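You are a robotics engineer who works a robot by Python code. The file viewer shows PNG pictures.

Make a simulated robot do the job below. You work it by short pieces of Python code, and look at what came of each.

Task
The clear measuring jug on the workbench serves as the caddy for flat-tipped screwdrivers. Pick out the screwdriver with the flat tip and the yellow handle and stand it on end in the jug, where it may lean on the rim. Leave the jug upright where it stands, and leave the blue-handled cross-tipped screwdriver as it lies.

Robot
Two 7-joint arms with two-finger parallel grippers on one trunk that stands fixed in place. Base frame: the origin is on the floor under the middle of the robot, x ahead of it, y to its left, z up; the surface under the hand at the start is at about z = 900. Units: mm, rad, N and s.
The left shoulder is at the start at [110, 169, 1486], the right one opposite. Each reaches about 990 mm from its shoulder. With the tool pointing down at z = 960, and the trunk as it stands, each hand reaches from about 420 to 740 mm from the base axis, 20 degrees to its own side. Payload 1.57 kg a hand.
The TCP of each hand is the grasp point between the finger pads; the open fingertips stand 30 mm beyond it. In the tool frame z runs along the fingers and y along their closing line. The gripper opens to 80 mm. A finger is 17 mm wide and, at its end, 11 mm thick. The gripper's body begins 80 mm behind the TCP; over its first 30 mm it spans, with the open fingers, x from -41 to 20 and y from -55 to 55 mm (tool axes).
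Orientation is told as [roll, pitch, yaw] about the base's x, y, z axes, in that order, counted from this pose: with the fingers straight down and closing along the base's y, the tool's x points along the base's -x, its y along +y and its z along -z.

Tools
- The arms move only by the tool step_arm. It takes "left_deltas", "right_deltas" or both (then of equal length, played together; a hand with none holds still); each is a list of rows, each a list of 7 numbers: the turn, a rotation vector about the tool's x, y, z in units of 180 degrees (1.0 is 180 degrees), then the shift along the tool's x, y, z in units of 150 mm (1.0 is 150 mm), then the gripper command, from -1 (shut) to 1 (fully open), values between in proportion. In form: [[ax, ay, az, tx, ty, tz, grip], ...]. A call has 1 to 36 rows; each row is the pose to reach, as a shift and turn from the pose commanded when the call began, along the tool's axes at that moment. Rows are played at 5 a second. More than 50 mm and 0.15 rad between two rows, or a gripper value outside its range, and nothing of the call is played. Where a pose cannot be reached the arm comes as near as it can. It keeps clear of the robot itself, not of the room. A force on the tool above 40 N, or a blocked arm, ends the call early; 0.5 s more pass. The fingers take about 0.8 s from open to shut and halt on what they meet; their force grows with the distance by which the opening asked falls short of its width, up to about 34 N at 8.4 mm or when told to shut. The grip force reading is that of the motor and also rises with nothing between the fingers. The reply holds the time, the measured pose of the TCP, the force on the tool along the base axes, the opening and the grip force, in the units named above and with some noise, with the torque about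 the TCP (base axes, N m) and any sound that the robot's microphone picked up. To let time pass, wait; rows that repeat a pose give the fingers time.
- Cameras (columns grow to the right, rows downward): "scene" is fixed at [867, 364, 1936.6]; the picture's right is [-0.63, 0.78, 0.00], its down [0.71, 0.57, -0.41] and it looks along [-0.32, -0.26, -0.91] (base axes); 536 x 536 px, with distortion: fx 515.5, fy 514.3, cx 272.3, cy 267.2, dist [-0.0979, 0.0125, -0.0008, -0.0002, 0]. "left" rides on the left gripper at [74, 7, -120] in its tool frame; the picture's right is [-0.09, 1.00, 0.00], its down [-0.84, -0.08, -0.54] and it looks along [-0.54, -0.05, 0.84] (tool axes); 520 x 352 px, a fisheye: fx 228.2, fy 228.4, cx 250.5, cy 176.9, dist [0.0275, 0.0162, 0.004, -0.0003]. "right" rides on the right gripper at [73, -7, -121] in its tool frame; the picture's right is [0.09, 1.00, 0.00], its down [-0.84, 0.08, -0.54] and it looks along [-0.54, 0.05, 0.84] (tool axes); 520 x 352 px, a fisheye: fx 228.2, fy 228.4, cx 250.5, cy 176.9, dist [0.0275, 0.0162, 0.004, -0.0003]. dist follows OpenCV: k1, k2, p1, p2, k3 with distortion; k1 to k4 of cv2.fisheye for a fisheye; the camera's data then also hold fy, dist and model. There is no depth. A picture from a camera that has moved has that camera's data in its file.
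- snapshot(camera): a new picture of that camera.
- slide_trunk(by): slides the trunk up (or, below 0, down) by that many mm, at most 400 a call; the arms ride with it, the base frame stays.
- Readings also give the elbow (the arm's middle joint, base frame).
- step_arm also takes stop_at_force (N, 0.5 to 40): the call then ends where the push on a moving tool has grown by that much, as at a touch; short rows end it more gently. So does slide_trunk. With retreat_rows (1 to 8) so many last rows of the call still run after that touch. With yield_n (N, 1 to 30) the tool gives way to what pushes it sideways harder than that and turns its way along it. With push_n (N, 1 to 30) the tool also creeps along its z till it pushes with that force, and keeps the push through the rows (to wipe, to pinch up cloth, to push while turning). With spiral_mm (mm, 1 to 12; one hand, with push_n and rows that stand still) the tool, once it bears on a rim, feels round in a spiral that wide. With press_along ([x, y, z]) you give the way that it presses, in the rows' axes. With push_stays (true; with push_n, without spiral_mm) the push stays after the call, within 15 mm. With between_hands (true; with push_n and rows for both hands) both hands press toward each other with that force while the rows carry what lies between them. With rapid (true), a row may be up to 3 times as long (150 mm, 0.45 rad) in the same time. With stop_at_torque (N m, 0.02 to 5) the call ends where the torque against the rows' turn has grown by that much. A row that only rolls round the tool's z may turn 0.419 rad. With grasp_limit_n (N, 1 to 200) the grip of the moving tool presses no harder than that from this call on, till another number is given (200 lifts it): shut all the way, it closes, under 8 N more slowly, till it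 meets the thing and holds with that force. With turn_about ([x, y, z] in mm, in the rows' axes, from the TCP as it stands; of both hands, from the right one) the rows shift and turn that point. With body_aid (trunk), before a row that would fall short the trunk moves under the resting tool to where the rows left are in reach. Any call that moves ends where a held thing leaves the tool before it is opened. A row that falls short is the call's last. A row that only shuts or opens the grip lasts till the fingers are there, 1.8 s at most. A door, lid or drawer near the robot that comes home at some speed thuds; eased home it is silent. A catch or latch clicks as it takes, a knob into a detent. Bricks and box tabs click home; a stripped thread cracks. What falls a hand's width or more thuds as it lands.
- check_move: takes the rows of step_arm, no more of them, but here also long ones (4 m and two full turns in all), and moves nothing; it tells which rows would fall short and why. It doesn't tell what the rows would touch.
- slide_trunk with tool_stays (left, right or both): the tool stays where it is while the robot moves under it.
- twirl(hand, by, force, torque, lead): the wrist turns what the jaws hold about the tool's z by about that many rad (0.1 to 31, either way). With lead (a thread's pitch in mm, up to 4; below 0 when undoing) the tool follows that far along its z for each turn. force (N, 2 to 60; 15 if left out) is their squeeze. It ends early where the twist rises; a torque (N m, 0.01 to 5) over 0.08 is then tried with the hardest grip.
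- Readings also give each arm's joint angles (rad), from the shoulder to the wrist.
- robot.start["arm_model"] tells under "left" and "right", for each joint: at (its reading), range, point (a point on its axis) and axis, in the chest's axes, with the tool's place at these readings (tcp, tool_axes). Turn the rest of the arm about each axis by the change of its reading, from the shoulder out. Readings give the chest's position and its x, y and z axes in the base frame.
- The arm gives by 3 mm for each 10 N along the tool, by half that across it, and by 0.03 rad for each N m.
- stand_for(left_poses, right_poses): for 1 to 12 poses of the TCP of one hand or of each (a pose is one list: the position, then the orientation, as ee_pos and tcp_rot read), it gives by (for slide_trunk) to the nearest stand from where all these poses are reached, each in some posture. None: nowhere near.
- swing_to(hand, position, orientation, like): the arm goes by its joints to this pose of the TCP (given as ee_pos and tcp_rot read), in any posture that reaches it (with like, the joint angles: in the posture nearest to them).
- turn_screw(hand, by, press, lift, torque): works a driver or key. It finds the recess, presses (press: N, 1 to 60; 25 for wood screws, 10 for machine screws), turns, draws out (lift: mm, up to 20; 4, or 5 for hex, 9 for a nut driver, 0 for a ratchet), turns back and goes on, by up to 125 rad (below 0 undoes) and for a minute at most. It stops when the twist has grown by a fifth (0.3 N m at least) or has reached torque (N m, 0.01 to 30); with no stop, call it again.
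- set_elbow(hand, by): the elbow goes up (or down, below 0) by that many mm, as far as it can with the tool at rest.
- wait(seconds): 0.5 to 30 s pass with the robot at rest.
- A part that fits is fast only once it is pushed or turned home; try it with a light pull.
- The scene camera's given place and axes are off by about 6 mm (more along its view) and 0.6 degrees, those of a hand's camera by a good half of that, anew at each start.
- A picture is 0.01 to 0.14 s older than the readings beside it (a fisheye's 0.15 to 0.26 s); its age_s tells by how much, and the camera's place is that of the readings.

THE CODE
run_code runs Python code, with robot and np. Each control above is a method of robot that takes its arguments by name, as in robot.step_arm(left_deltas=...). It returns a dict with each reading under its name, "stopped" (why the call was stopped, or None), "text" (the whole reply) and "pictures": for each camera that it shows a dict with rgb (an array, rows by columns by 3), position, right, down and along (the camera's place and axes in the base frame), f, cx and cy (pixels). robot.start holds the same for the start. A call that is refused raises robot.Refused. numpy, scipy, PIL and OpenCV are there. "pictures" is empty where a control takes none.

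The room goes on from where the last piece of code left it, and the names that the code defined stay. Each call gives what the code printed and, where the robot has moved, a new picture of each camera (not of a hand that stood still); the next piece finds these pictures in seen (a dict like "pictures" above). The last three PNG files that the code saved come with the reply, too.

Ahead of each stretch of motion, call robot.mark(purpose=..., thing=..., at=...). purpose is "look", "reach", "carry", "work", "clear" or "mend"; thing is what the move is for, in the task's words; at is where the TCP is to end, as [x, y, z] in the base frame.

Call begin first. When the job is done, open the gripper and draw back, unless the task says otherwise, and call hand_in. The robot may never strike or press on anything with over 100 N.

Request:
begin()

```text
The code runs in /workdir/runs/start0.
time: 0.0
left_ee_pos: [654.6, 169.4, 1211.1]
left_tcp_rot: [0.0, 0.002, -0.001]
left_contact_force: [-0.5, -0.6, -0.3]
left_torque: [-0.01, 0.01, -0.03]
left_gripper_width: 80.0
left_finger_force: 0.0
left_joint angles: [0.85, 0.621, -0.534, 0.096, 0.29, -0.691, 0.344]
left_elbow: [468.0, 231.1, 1430.8]
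right_ee_pos: [654.4, -168.9, 1187.0]
right_tcp_rot: [0.001, -0.001, 0.002]
right_contact_force: [0.2, 0.9, 0.3]
right_torque: [-0.02, 0.01, -0.01]
right_gripper_width: 80.2
right_finger_force: 0.0
right_joint angles: [0.866, 0.586, -0.557, 0.106, 0.194, -0.691, 0.335]
right_elbow: [473.9, -231.4, 1403.9]
trunk travel left (down, up): [-800.0, 90.0]
chest position: [5.1, -0.3, 1401.1]
chest axes: [[1.0, 0.0, -0.0034], [0.0, 1.0, 0.0], [0.0034, 0.0, 1.0]]
at 0 s; pictures: scene, right, left
```

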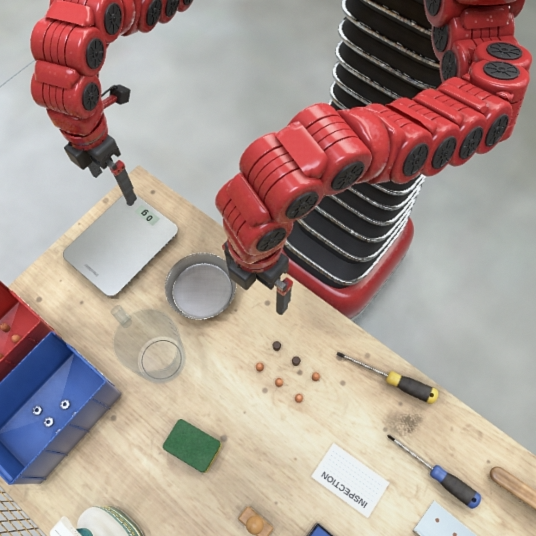

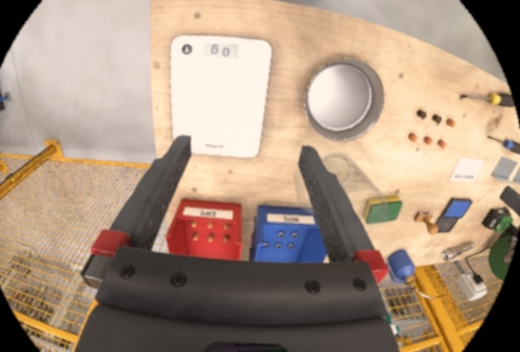

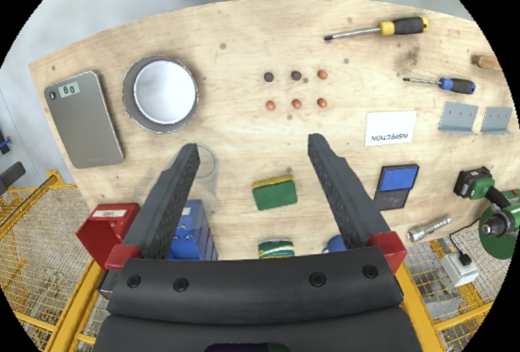

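```python
import cv2, json
from PIL import Image
S=robot.start
print(S.keys())
for k,p in S['pictures'].items():
    print(k,{a:(b if a!='rgb' else b.shape) for a,b in p.items()})
print(S['arm_model'])
def crop(p,box,s,name):
    im=Image.fromarray(p['rgb']).crop(box)
    im=im.resize((int(im.width*s),int(im.height*s)),Image.BICUBIC); im.save(name)
P=S['pictures']
crop(P['scene'],(0,0,536,536),2,'a.png')
crop(P['scene'],(320,330,500,520),6,'b.png')
crop(P['scene'],(90,280,220,400),8,'c.png')
```

```text
dict_keys(['stopped', 'text', 'time', 'left_ee_pos', 'left_tcp_rot', 'left_contact_force', 'left_torque', 'left_gripper_width', 'left_finger_force', 'left_joint angles', 'left_elbow', 'right_ee_pos', 'right_tcp_rot', 'right_contact_force', 'right_torque', 'right_gripper_width', 'right_finger_force', 'right_joint angles', 'right_elbow', 'trunk travel left (down, up)', 'chest position', 'chest axes', 'pictures', 'arm_model'])
scene {'position': array([ 867. ,  364. , 1936.6]), 'right': array([-0.6251,  0.7806,  0.    ]), 'down': array([ 0.7122,  0.5704, -0.4092]), 'along': array([-0.3194, -0.2558, -0.9125]), 'f': 515.5, 'cx': 272.3, 'cy': 267.2, 'fy': 514.3, 'dist': array([-0.0979,  0.0125, -0.0008, -0.0002,  0.    ]), 'model': 'radial', 'age_s': 0.055, 'rgb': (536, 536, 3)}
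right {'position': array([ 580.1, -176. , 1307.8]), 'right': array([-9.160e-02,  9.958e-01,  8.000e-04]), 'down': array([0.837 , 0.0766, 0.5417]), 'along': array([ 0.5394,  0.0503, -0.8406]), 'f': 228.2, 'cx': 250.5, 'cy': 176.9, 'fy': 228.4, 'dist': array([ 0.0275,  0.0162,  0.004 , -0.0003]), 'model': 'fisheye', 'age_s': 0.205, 'rgb': (352, 520, 3)}
left {'position': array([ 582.4,  176.6, 1331.5]), 'right': array([9.200e-02, 9.958e-01, 2.000e-04]), 'down': array([ 0.8375, -0.0775,  0.5409]), 'along': array([ 0.5387, -0.0496, -0.841 ]), 'f': 228.2, 'cx': 250.5, 'cy': 176.9, 'fy': 228.4, 'dist': array([ 0.0275,  0.0162,  0.004 , -0.0003]), 'model': 'fisheye', 'age_s': 0.189, 'rgb': (352, 520, 3)}
{'left': {'at': [0.85032, 0.62046, -0.53407, 0.09529, 0.2906, -0.6915, 0.34331], 'range': [[-2.46091, 2.46091], [-0.41888, 0.64577], [-0.62832, 0.62832], [-0.29671, 0.64577], [-2.86234, 2.86234], [-0.68068, 0.68068], [-3.00197, 3.00197]], 'point': [[105.0, 169.3, 85.9], [163.5, 235.4, -64.4], [253.2, 293.2, -33.4], [465.1, 233.8, 29.9], [512.4, 216.8, 58.0], [645.4, 169.4, 29.9], [645.8, 169.4, -30.1]], 'axis': [[-0.0034, 0.0, 1.0], [2.2544, -1.9793, 0.0076], [-0.3847, -0.4308, 1.9148], [-0.7636, -3.7951, -1.0072], [-0.8221, 0.2947, -0.4872], [-1.0097, -2.825, -0.0051], [-0.0057, 0.0002, 1.0]], 'slides': [False, False, False, False, False, False, False], 'tcp': [646.6, 169.3, -185.1], 'tool_axes': [[-1.0, -0.0001, -0.0057], [-0.0001, 1.0, -0.0002], [0.0057, -0.0002, -1.0]]}, 'right': {'at': [0.86621, 0.58678, -0.55676, 0.10699, 0.19443, -0.6908, 0.33563], 'range': [[-2.46091, 2.46091], [-0.41888, 0.64577], [-0.62832, 0.62832], [-0.29671, 0.64577], [-2.86234, 2.86234], [-0.68068, 0.68068], [-3.00197, 3.00197]], 'point': [[105.0, -169.4, 85.9], [160.5, -234.1, -69.1], [251.4, -294.1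, -48.8], [464.5, -232.2, 6.6], [512.0, -215.7, 34.6], [645.4, -169.2, 6.5], [645.7, -169.2, -53.5]], 'axis': [[0.0034, 0.0, -1.0], [-2.2855, -1.9433, -0.0077], [0.2506, -0.2869, -1.9634], [0.9352, -3.8294, 0.679], [0.825, 0.2877, 0.4863], [0.9863, -2.8332, 0.0029], [0.0061, 0.0011, -1.0]], 'slides': [False, False, False, False, False, False, False], 'tcp': [646.7, -169.0, -208.5], 'tool_axes': [[-1.0, 0.0005, -0.0061], [0.0005, 1.0, 0.0011], [0.0061, 0.0011, -1.0]]}}
at 0 s; pictures: a.png, b.png, c.png
```

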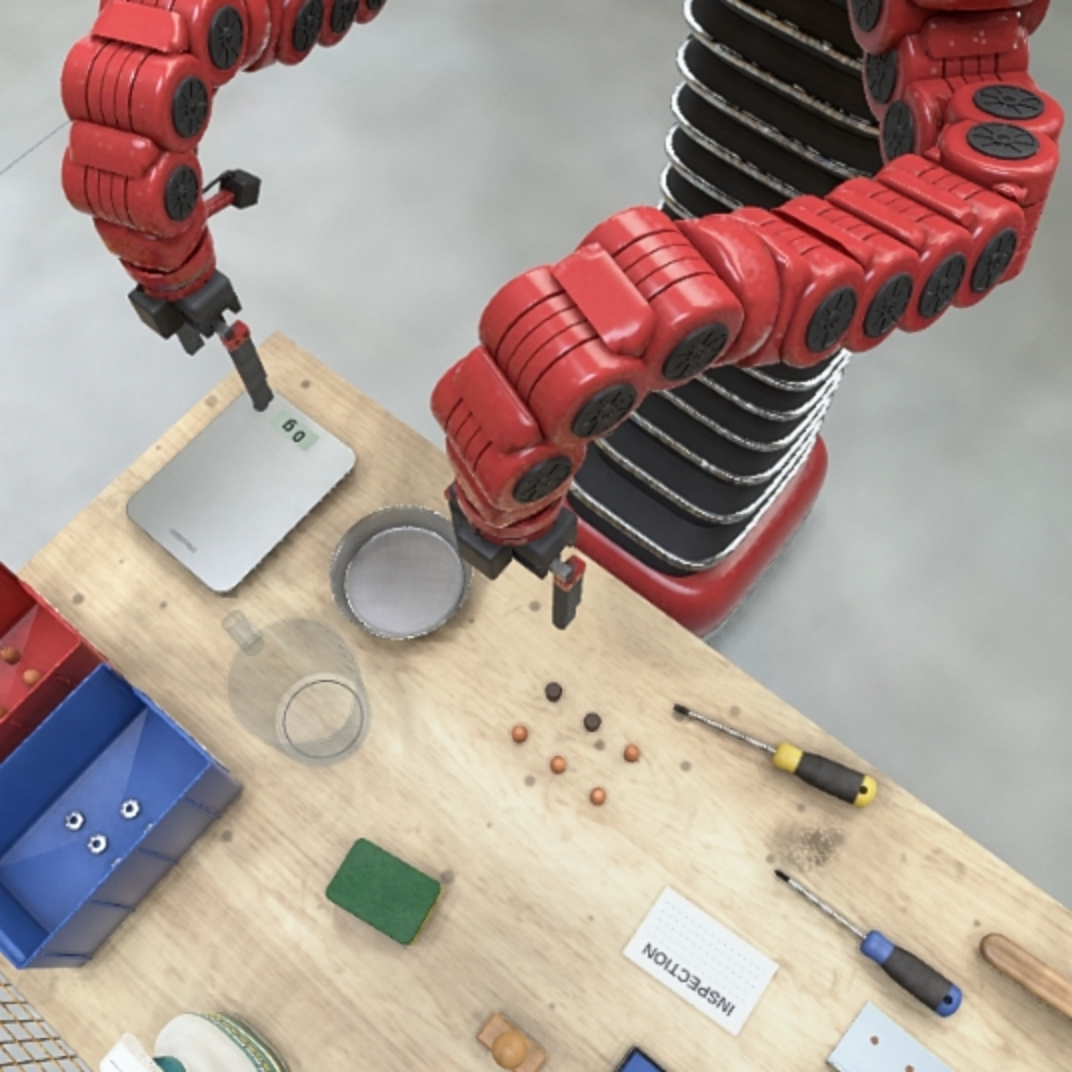

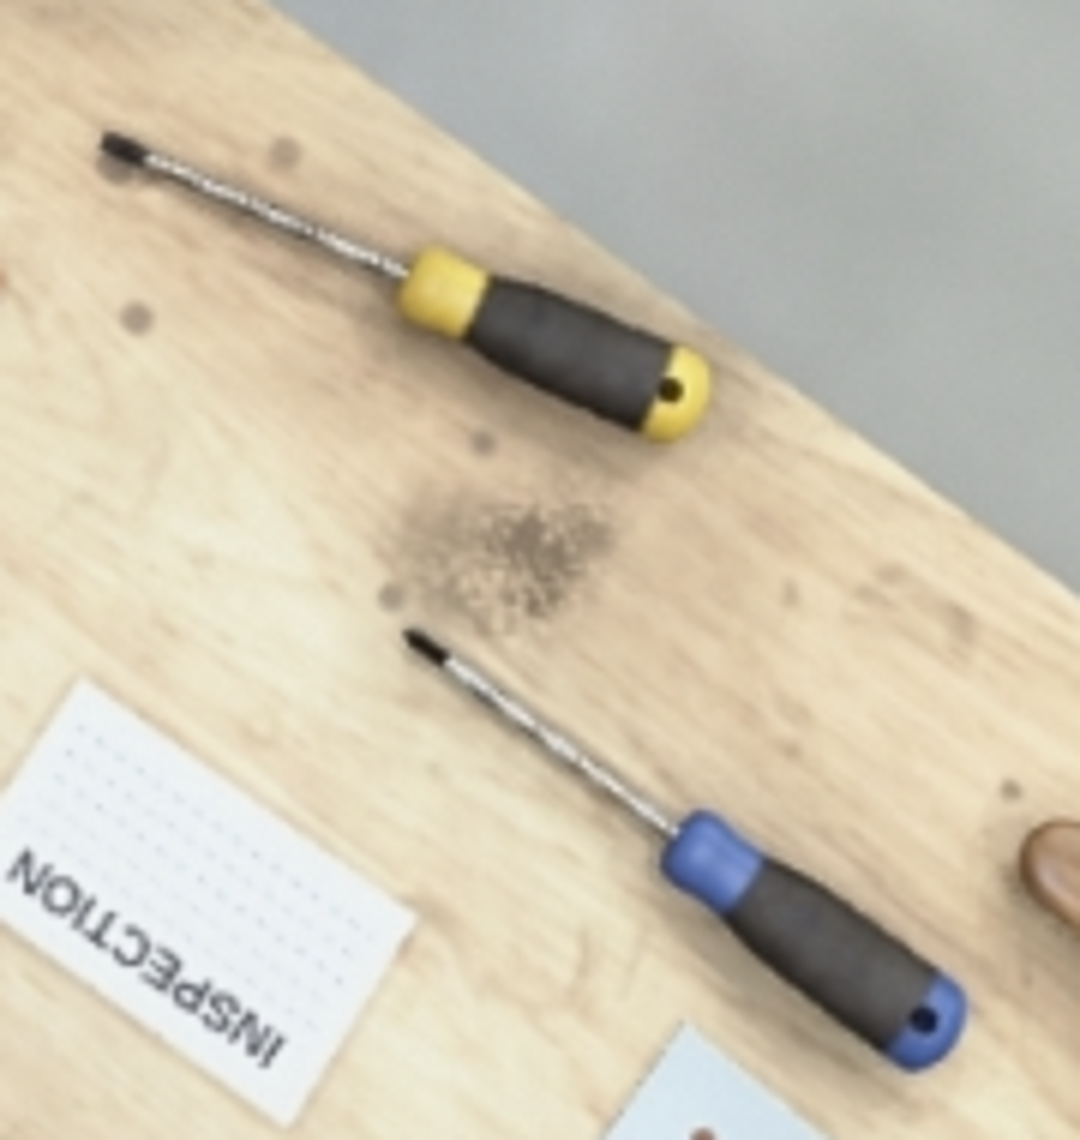

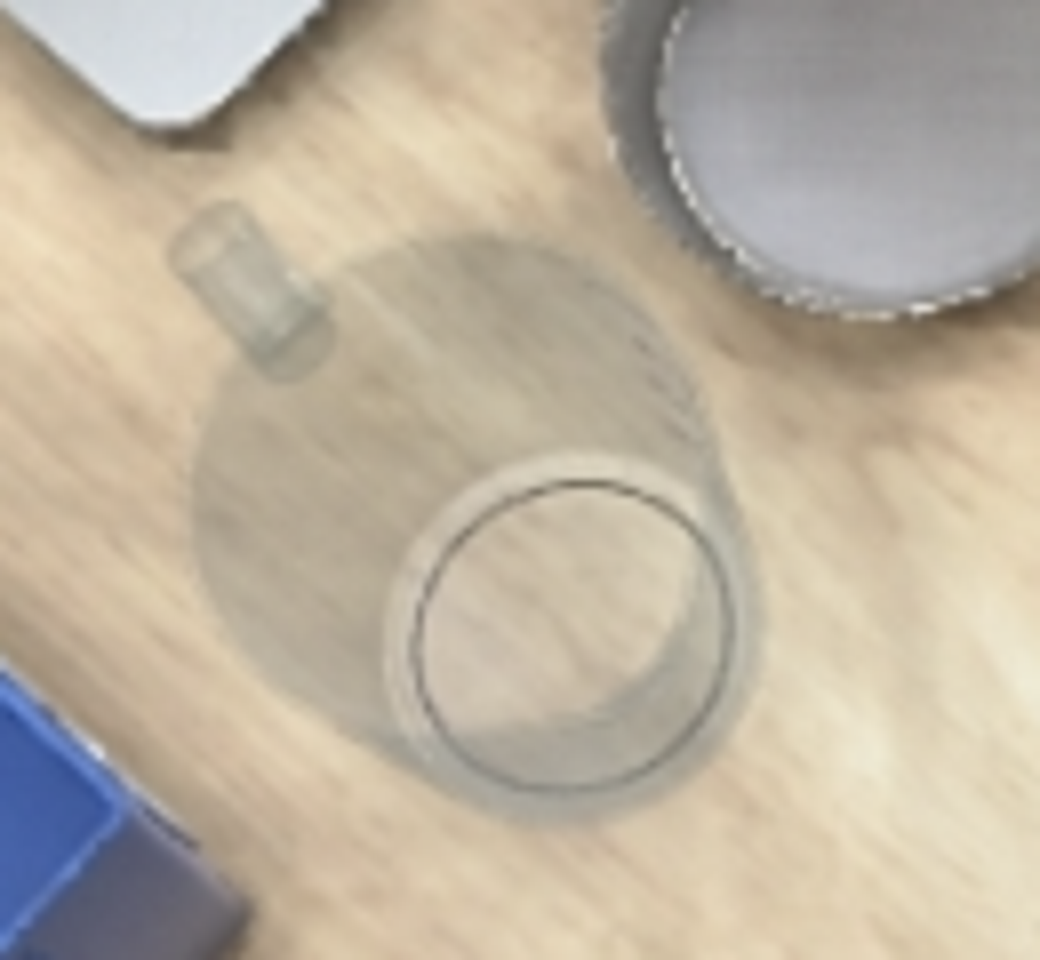

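```python
def ray(p,u,v):
    K=np.array([[p['f'],0,p['cx']],[0,p['fy'],p['cy']],[0,0,1.]])
    pt=np.array([[[u,v]]],float)
    if p['model']=='fisheye':
        x,y=cv2.fisheye.undistortPoints(pt,K,np.array(p['dist'],float))[0,0]
    else:
        x,y=cv2.undistortPoints(pt,K,np.array(p['dist'],float))[0,0]
    d=x*np.array(p['right'])+y*np.array(p['down'])+np.array(p['along'])
    return np.array(p['position'],float),d/np.linalg.norm(d)
def onz(p,u,v,z):
    o,d=ray(p,u,v); return o+d*(z-o[2])/d[2]
def proj(p,X):
    X=np.atleast_2d(np.array(X,float))-p['position']
    c=np.stack([X@p['right'],X@p['down'],X@p['along']],1)
    if p['model']=='fisheye':
        r=np.hypot(c[:,0],c[:,1]); th=np.arctan2(r,c[:,2]); k=p['dist']
        td=th*(1+k[0]*th**2+k[1]*th**4+k[2]*th**6+k[3]*th**8)
        s=td/np.maximum(r,1e-9)
        return np.stack([p['cx']+p['f']*c[:,0]*s,p['cy']+p['fy']*c[:,1]*s],1)
    K=np.array([[p['f'],0,p['cx']],[0,p['fy'],p['cy']],[0,0,1.]])
    return cv2.projectPoints(c,np.zeros(3),np.zeros(3),K,np.array(p['dist'],float))[0][:,0]
def tri(*obs):
    A=np.zeros((3,3));b=np.zeros(3);R=[]
    for p,u,v in obs:
        o,d=ray(p,u,v);M=np.eye(3)-np.outer(d,d);A+=M;b+=M@o;R.append((o,M))
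    X=np.linalg.solve(A,b)
    return X.round(1),[round(float(np.linalg.norm(M@(X-o))),1) for o,M in R]
crop(P['left'],(250,0,520,140),4,'a.png')
crop(P['left'],(110,40,300,240),5,'b.png')
crop(P['right'],(290,60,520,250),5,'c.png')
```

```text
at 0 s; pictures: a.png, b.png, c.png
```

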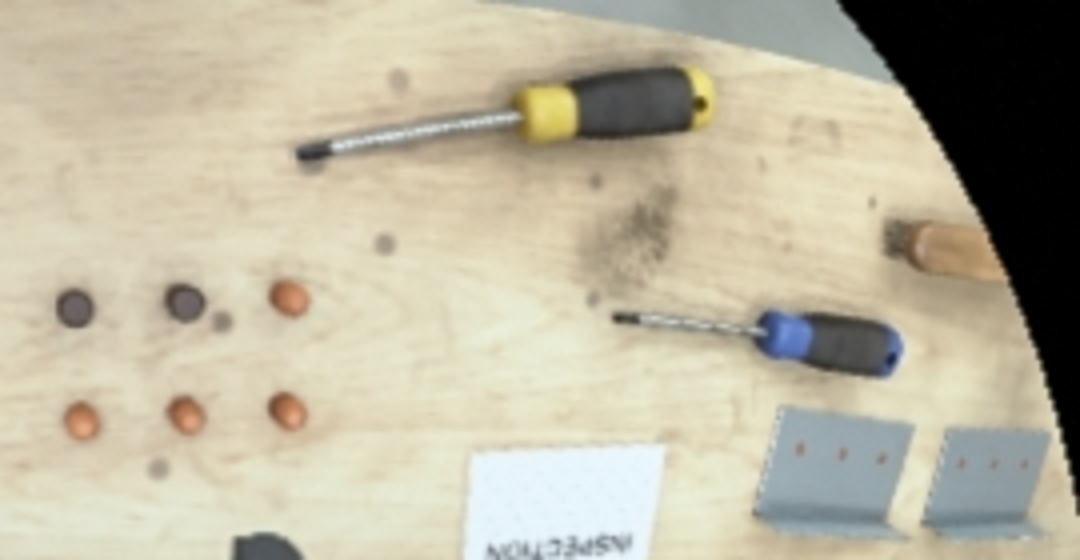

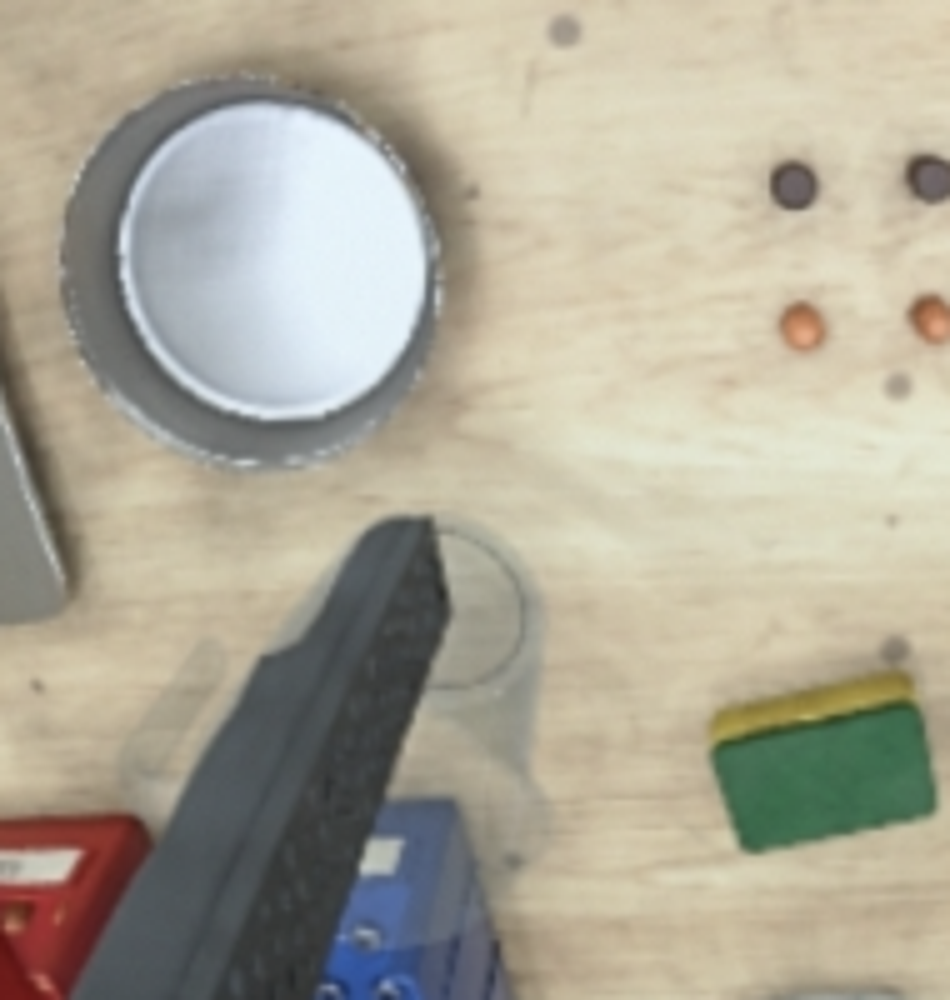

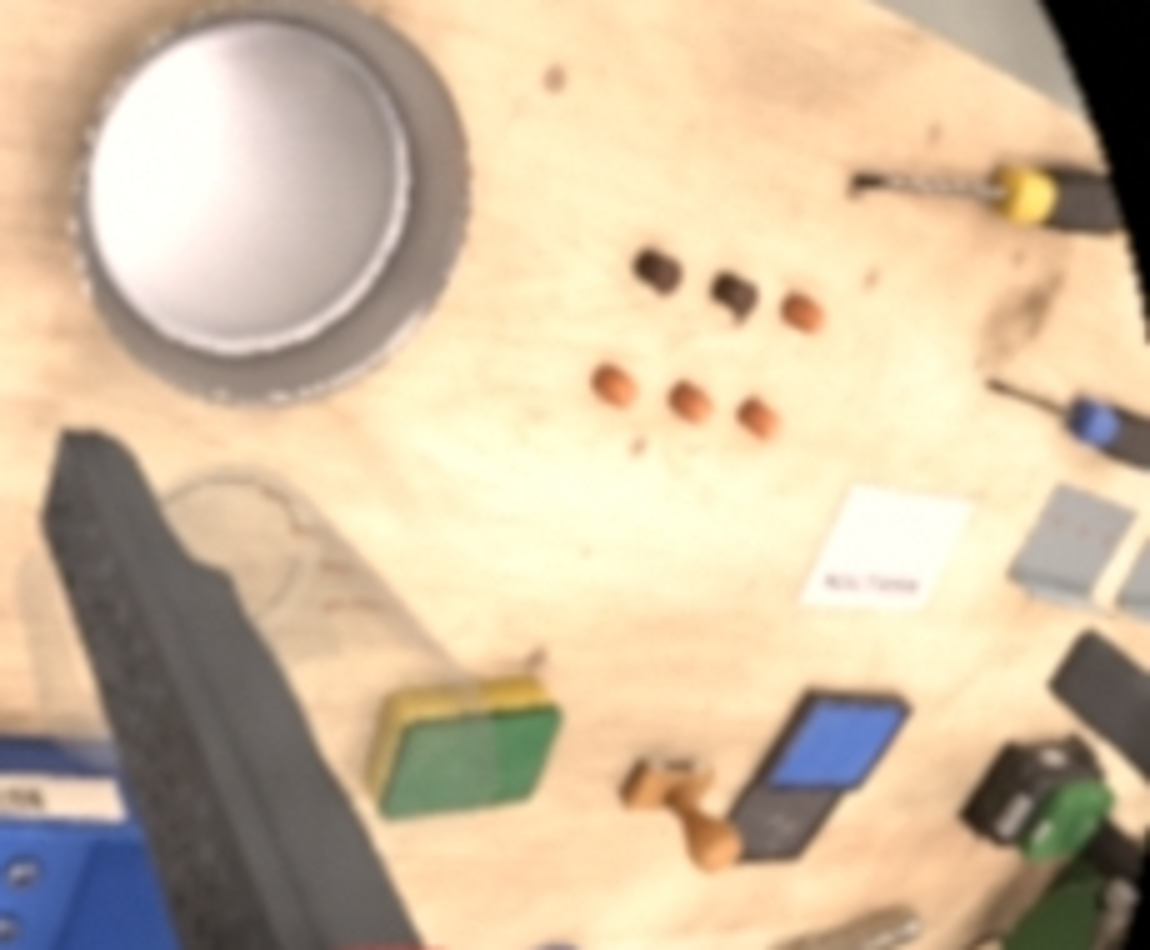

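```python
def cp(box,s): return lambda X,Y:(box[0]+(X+.5)/s-.5, box[1]+(Y+.5)/s-.5)
sA=cp((0,0),2); sB=cp((320,330),6); sC=cp((90,280),8)
lA=cp((250,0),4); lB=cp((110,40),5); rC=cp((290,60),5)
sc,L,R=P['scene'],P['left'],P['right']
pts={
'spot1':[(sc,*sB(285,153)),(L,*lA(399,79)),(R,*rC(934,132))],
'spot2':[(sc,*sB(136,318)),(L,*lA(385,243)),(R,*rC(870,277))],
'spot3':[(sc,*sB(483,440)),(L,*lA(596,181)),(R,*rC(1018,257))],
'spot4':[(sc,*sA(535,606)),(L,*lB(564,31)),(R,*rC(554,77))],
'spot5':[(sc,*sA(529,781)),(L,*lB(898,385)),(R,*rC(638,446))],
'spot6':[(sc,*sA(447,877)),(L,*lB(895,649)),(R,*rC(537,657))],
'cardc1':[(sc,*sB(82,677)),(L,*lA(472,453)),(R,*rC(850,486))],
'cardc2':[(sc,*sB(416,916)),(L,*lA(665,444)),(R,*rC(973,502))],
'tip':[(sc,*sB(103,141)),(L,*lA(297,154)),(R,*rC(852,181))],
'neck':[(sc,*sB(408,272)),(L,*lA(520,117)),(R,*rC(1003,191))],
'hole':[(sc,*sB(671,389)),(L,*lA(700,104))],
'end':[(sc,*sB(708,406)),(L,*lA(716,97))],
'btip':[(sc,*sB(405,633)),(L,*lA(612,317))],
}
for k,o in pts.items():
    print(k,tri(*o),tri(*o[:2]), [onz(*a,900).round(0) for a in o])
```

```text
spot1 (array([540.1, 353.4, 900.5]), [4.1, 6.4, 5.7]) (array([541.8, 351.1, 919.5]), [1.8, 1.8]) [array([537., 350., 900.]), array([538., 360., 900.]), array([544., 347., 900.])]
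spot2 (array([617.4, 346.8, 899.1]), [4.2, 6.9, 5.3]) (array([617.1, 345.2, 916.2]), [2.8, 2.8]) [array([615., 343., 900.]), array([616., 354., 900.]), array([620., 339., 900.])]
spot3 (array([579.9, 460.9, 901. ]), [3.7, 6.6, 6.1]) (array([580.1, 457.5, 916.3]), [1.6, 1.6]) [array([577., 458., 900.]), array([579., 469., 900.]), array([583., 454., 900.])]
spot4 (array([578.5, 120.9, 897. ]), [5.2, 5.6, 3.4]) (array([580.2, 125.6, 919.8]), [3.9, 3.9]) [array([576., 117., 900.]), array([578., 127., 900.]), array([581., 116., 900.])]
spot5 (array([727. , 233.9, 898. ]), [4.5, 6.7, 4.2]) (array([724.4, 235. , 909.2]), [4.5, 4.5]) [array([725., 230., 900.]), array([725., 240., 900.]), array([729., 228., 900.])]
spot6 (array([849.6, 230.8, 897.3]), [4.4, 7.0, 4.1]) (array([846.1, 232.2, 904.9]), [4.9, 4.9]) [array([848., 227., 900.]), array([847., 237., 900.]), array([850., 225., 900.])]
cardc1 (array([723.9, 401.1, 901.2]), [3.9, 7.1, 6.5]) (array([720.8, 399.9, 913.6]), [3.1, 3.1]) [array([721., 398., 900.]), array([723., 409., 900.]), array([728., 395., 900.])]
cardc2 (array([717.9, 527.5, 901. ]), [3.3, 7.1, 7.0]) (array([715. , 524.9, 912.3]), [2.5, 2.5]) [array([715., 525., 900.]), array([717., 537., 900.]), array([722., 519., 900.])]
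tip (array([576.7, 302.4, 904.1]), [4.5, 6.5, 5.5]) (array([577.4, 301.3, 923.6]), [2.5, 2.5]) [array([573., 298., 900.]), array([575., 310., 900.]), array([581., 301., 900.])]
neck (array([552.8, 409.2, 912.2]), [4.5, 6.7, 6.2]) (array([554.2, 405.8, 930.8]), [0.8, 0.8]) [array([545., 407., 900.]), array([551., 424., 900.]), array([556., 418., 900.])]
hole (array([538.1, 493.5, 946.5]), [0.9, 0.9]) (array([538.1, 493.5, 946.5]), [0.9, 0.9]) [array([524., 499., 900.]), array([532., 532., 900.])]
end (array([533.3, 506.8, 941.5]), [1.3, 1.3]) (array([533.3, 506.8, 941.5]), [1.3, 1.3]) [array([521., 512., 900.]), array([527., 543., 900.])]
btip (array([646.8, 472.3, 918.4]), [2.4, 2.4]) (array([646.8, 472.3, 918.4]), [2.4, 2.4]) [array([645., 473., 900.]), array([648., 487., 900.])]
at 0 s; pictures: none, as the robot has not moved
```

```python
from scipy.optimize import least_squares
from scipy.spatial.transform import Rotation as Rot
def adj(p,d):
    q=dict(p); Rm=Rot.from_rotvec(d[3:]).as_matrix()
    M=np.stack([p['right'],p['down'],p['along']],1)
    U,_,Vt=np.linalg.svd(M); M=U@Vt
    q['position']=np.array(p['position'])+M@d[:3]
    M2=M@Rm
    q['right'],q['down'],q['along']=M2[:,0],M2[:,1],M2[:,2]
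    return q
flat=['spot1','spot2','spot3','spot4','spot5','spot6','cardc1','cardc2']
extra={'spotS':[(sc,*sB(392,596)),(L,*lA(593,298))],
 'spot7':[(sc,*sB(1010,790)),(L,*lA(872,202))],
 'spot8':[(sc,*sA(599,745)),(L,*lA(222,321))],
 'spot9':[(sc,*sA(163,605)),(L,*lB(37,685))],
}
allp={k:pts[k] for k in flat}; allp.update(extra)
names=list(allp)
cid=lambda p: 0 if p is sc else (1 if p is L else 2)
def res(x):
    cams=[adj(c,x[6*i:6*i+6]) for i,c in enumerate([sc,L,R])]
    z=x[18]; r=[]
    for j,k in enumerate(names):
        X=[x[19+2*j],x[20+2*j],z]
        for p,u,v in allp[k]:
            r+=list((proj(cams[cid(p)],X)[0]-[u,v])/0.4)
    r+=list(x[0:3]/[3.5,3.5,6])+list(x[3:6]/0.007)
    for i in (1,2): r+=list(x[6*i:6*i+3]/2.5)+list(x[6*i+3:6*i+6]/0.006)
    r.append((z-900)/10)
    return np.array(r)
x0=np.r_[np.zeros(18),900,np.concatenate([onz(*allp[k][0],900)[:2] for k in names])]
o=least_squares(res,x0,x_scale=np.r_[[1,1,1,.002,.002,.002]*3,np.ones(len(x0)-18)])
print(o.x[:19].round(4),o.cost); print(res(o.x).round(1))
sc2,L2,R2=[adj(c,o.x[6*i:6*i+6]) for i,c in enumerate([sc,L,R])]
C2=[sc2,L2,R2]
for k,ob in pts.items():
    print(k,tri(*[(C2[cid(p)],u,v) for p,u,v in ob]))
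def enh(p,box,s,name,lo=1,hi=99):
    a=p['rgb'][box[1]:box[3],box[0]:box[2]].astype(float)
    g=a[...,2]/a[...,0].clip(1)
    g=cv2.resize(g,None,fx=s,fy=s,interpolation=cv2.INTER_CUBIC)
    g=((g-lo)/(hi-lo)).clip(0,1)*255
    Image.fromarray(g.astype(np.uint8)).save(name)
enh(sc,(90,280,220,400),8,'a.png',0.68,0.92)
enh(L,(110,120,240,260),7,'b.png',0.7,0.95)
enh(R,(270,130,420,250),7,'c.png',0.7,0.9)
```

```text
[ 5.480000e-01  1.303400e+00 -1.542700e+00 -4.400000e-03  2.600000e-03
  1.200000e-03 -1.521300e+00 -1.213000e-01  4.750000e-01 -2.600000e-03
 -7.200000e-03 -1.300000e-03  8.965000e-01  1.210000e-01 -7.747000e-01
  2.400000e-03  5.100000e-03 -2.100000e-03  8.964123e+02] 6.845460309144912
[ 0.   0.   0.   0.3  0.  -0.4  0.2 -0.3 -0.3 -0.   0.4  0.6 -0.   0.4
 -0.2 -0.7 -0.1  0.5 -1.  -0.1  0.5 -0.6  0.1  0.2  0.4 -0.5  0.1  0.5
 -0.2  0.1  0.5 -0.5  0.1  0.6 -0.2  0.3 -0.2  1.1 -0.5 -0.4 -0.  -1.1
 -0.3  0.5 -0.2 -0.4  0.2 -0.3  0.1 -0.2  0.   0.2 -0.  -0.4  0.3  0.4
  0.3 -0.  -0.2  0.2  0.1  0.  -0.1  0.1  0.2  0.4 -0.3 -0.6  0.4  0.2
 -0.6 -0.   0.2 -0.4 -1.2 -0.2  0.4  0.  -0.3  0.4  0.8 -0.3 -0.4]
spot1 (array([539.7, 356.7, 896.7]), [0.0, 0.3, 0.3])
spot2 (array([617.5, 349.8, 895.6]), [0.3, 0.3, 0.3])
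spot3 (array([579.6, 465.3, 896.5]), [0.2, 0.7, 0.5])
spot4 (array([578.6, 122.4, 896.2]), [0.7, 0.7, 0.1])
spot5 (array([727.5, 235.8, 896.2]), [0.5, 0.4, 0.3])
spot6 (array([850.5, 232.6, 896. ]), [0.5, 0.4, 0.4])
cardc1 (array([724.8, 404.5, 897.8]), [0.6, 0.3, 0.8])
cardc2 (array([718.9, 532.3, 896.7]), [0.5, 0.2, 0.4])
tip (array([576.6, 305. , 900.9]), [0.2, 0.4, 0.6])
neck (array([552.3, 413.1, 908. ]), [1.0, 1.3, 0.6])
hole (array([537., 502., 929.]), [0.3, 0.3])
end (array([532. , 515.6, 924. ]), [0.1, 0.1])
btip (array([648.8, 479.3, 901.7]), [0.1, 0.1])
at 0 s; pictures: a.png, b.png, c.png
```

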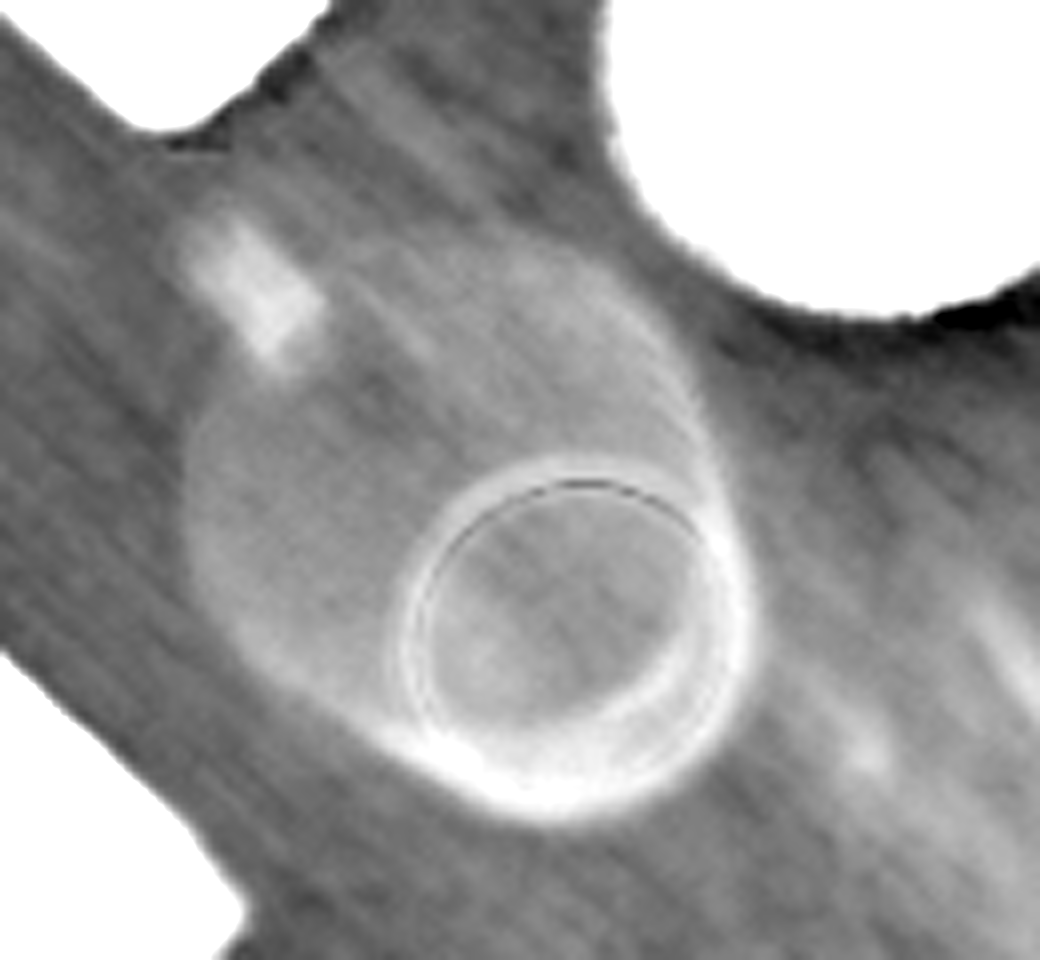

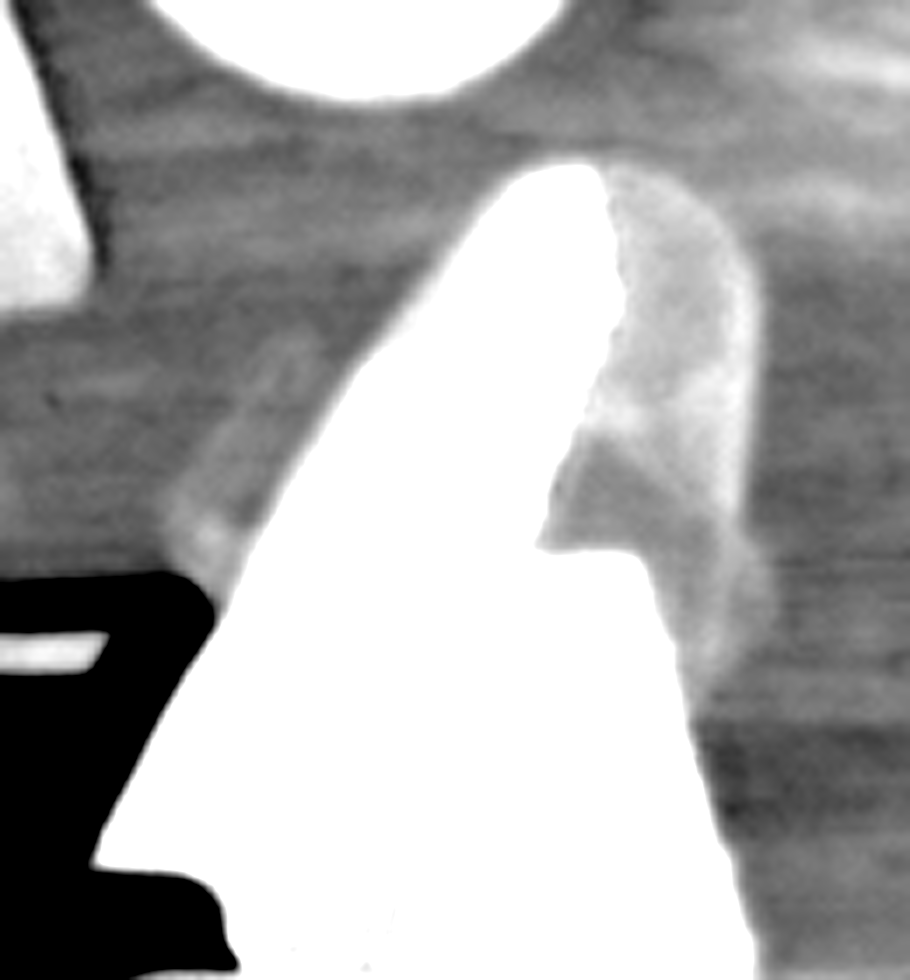

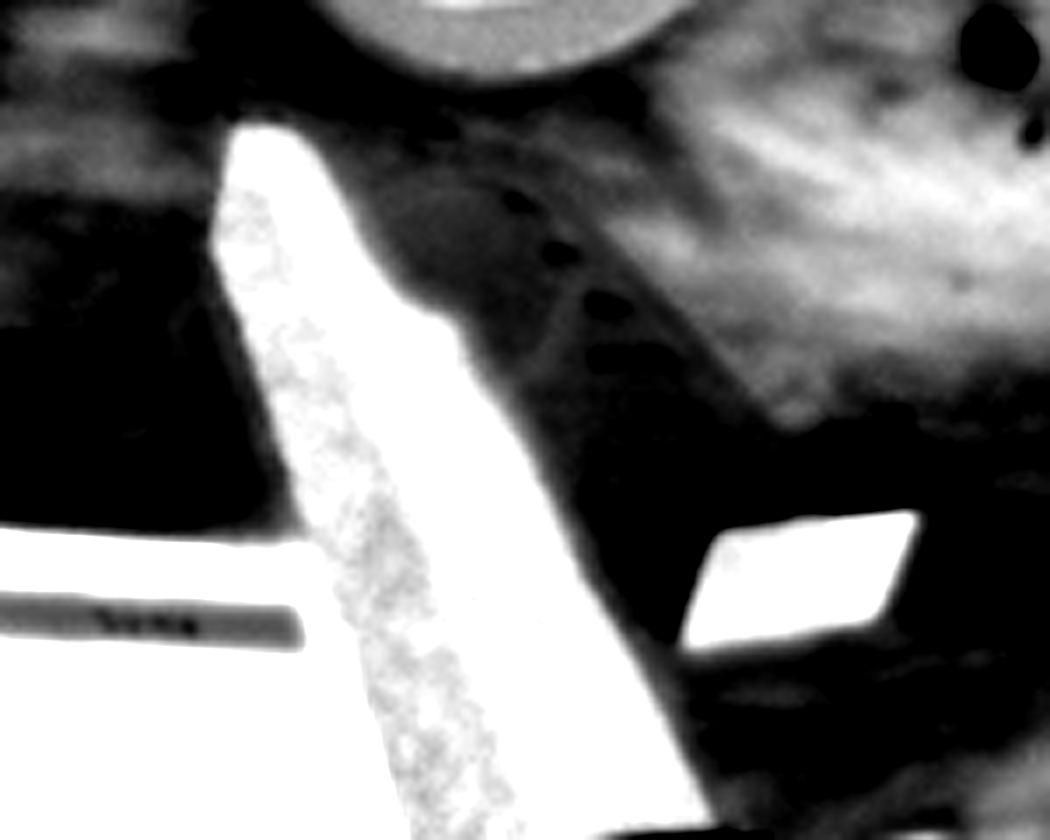

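```python
ZT=896.5
def circfit(Pn):
    Pn=np.array(Pn)[:,:2]; A=np.c_[2*Pn,np.ones(len(Pn))]; s=np.linalg.lstsq(A,(Pn**2).sum(1),rcond=None)[0]
    r=np.sqrt(s[2]+s[0]**2+s[1]**2); return s[:2].round(1),round(r,1),(np.linalg.norm(Pn-s[:2],axis=1)-r).round(1)
inner=[(585,483),(416,650),(565,791),(732,625),(470,528),(690,525),(680,745),(455,748)]
outer=[(590,450),(384,650),(560,828),(768,620),(450,505),(710,765)]
rim=[(480,232),(190,510),(230,640),(220,390),(620,280),(690,390),(350,262),(680,630),(600,700),(500,732),(700,550)]
print('inner',circfit([onz(sc2,*sC(*q),ZT+3) for q in inner]))
print('outer',circfit([onz(sc2,*sC(*q),ZT) for q in outer]))
for h in (100,120,130,140,150,160,180): print(h,circfit([onz(sc2,*sC(*q),ZT+h) for q in rim]))
```

```text
inner (array([811.3,  31. ]), np.float64(40.7), array([-0.2,  0.1, -0.3,  0.1,  0.1, -0.1,  0.2,  0.1]))
outer (array([810.9,  30.5]), np.float64(49.8), array([-0. , -0.1,  0. , -0.1,  0.1,  0. ]))
100 (array([808.4,  15.1]), np.float64(62.9), array([ 0.9, -0.1, -0.8,  0.2, -0. , -3. ,  0.8,  3.3,  1.4, -1.8, -1.1]))
120 (array([809.7,  22.6]), np.float64(61.5), array([ 0.9, -0.1, -0.8,  0.2, -0. , -3. ,  0.8,  3.2,  1.4, -1.8, -1.1]))
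130 (array([810.3,  26.3]), np.float64(60.9), array([ 0.9, -0.1, -0.8,  0.2, -0. , -2.9,  0.8,  3.2,  1.4, -1.8, -1. ]))
140 (array([810.9,  30. ]), np.float64(60.2), array([ 0.9, -0.1, -0.8,  0.2, -0. , -2.9,  0.8,  3.1,  1.4, -1.8, -1. ]))
150 (array([811.6,  33.8]), np.float64(59.5), array([ 0.9, -0.1, -0.8,  0.2, -0. , -2.9,  0.8,  3.1,  1.4, -1.7, -1. ]))
160 (array([812.2,  37.5]), np.float64(58.8), array([ 0.8, -0.1, -0.8,  0.2, -0. , -2.8,  0.7,  3.1,  1.3, -1.7, -1. ]))
180 (array([813.5,  44.9]), np.float64(57.5), array([ 0.8, -0.1, -0.7,  0.2, -0. , -2.8,  0.7,  3. ,  1.3, -1.7, -1. ]))
at 0 s; pictures: none, as the robot has not moved
```

```python
from PIL import ImageDraw
def overlay(p,box,s,name,curves):
    im=Image.fromarray(p['rgb']).crop(box); im=im.resize((int(im.width*s),int(im.height*s)),Image.BICUBIC)
    d=ImageDraw.Draw(im)
    for c in curves:
        uv=proj(p,c); xy=(uv-np.array(box[:2])+.5)*s-.5
        for x,y in xy: d.ellipse([x-1.5,y-1.5,x+1.5,y+1.5],fill=(255,0,0))
    im.save(name)
def circ(c,r,z,n=40):
    t=np.linspace(0,2*np.pi,n,endpoint=False); return np.c_[c[0]+r*np.cos(t),c[1]+r*np.sin(t),np.full(n,z)]
J=np.array([811,30.7])
cv=[circ(J,50,ZT),circ(J,59,ZT+141)]
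overlay(sc2,(90,280,220,400),8,'a.png',cv)
overlay(L2,(110,120,240,260),7,'b.png',cv)
overlay(R2,(270,130,420,250),7,'c.png',cv)
for nm,q in dict(tip=(103,141),neck=(408,272),yel_a=(432,246),yel_b=(402,315),bl0a=(492,277),bl0b=(465,338),mida=(600,310),midb=(570,402),bl1a=(676,346),bl1b=(640,430),end=(708,406)).items():
    print(nm,onz(sc2,*sB(*q),912).round(1))
for nm,q in dict(tip=(297,154),neck=(520,117),yel_a=(535,86),yel_b=(538,143),bl0a=(570,83),bl0b=(577,138),mida=(640,68),midb=(645,135),bl1a=(685,67),bl1b=(692,130),end=(716,97)).items():
    print(nm,onz(L2,*lA(*q),912).round(1))
```

```text
tip [579.5 305.7 912. ]
neck [552.5 412.8 912. ]
yel_a [540.2 414.3 912. ]
yel_b [565.9 419.3 912. ]
bl0a [536.4 436.1 912. ]
bl0b [559.3 440.3 912. ]
mida [523.3 471.2 912. ]
midb [555.5 479.9 912. ]
bl1a [517.8 498.1 912. ]
bl1b [548.9 503.5 912. ]
end [528.2 517.3 912. ]
tip [576.4 301.6 912. ]
neck [553.8 411.4 912. ]
yel_a [538.5 419.1 912. ]
yel_b [565.1 421.5 912. ]
bl0a [535.1 438.1 912. ]
bl0b [560.7 443.  912. ]
mida [522.9 477.8 912. ]
midb [555.  482.7 912. ]
bl1a [518.6 505.  912. ]
bl1b [548.9 511.7 912. ]
end [530.5 525.7 912. ]
at 0 s; pictures: a.png, b.png, c.png
```

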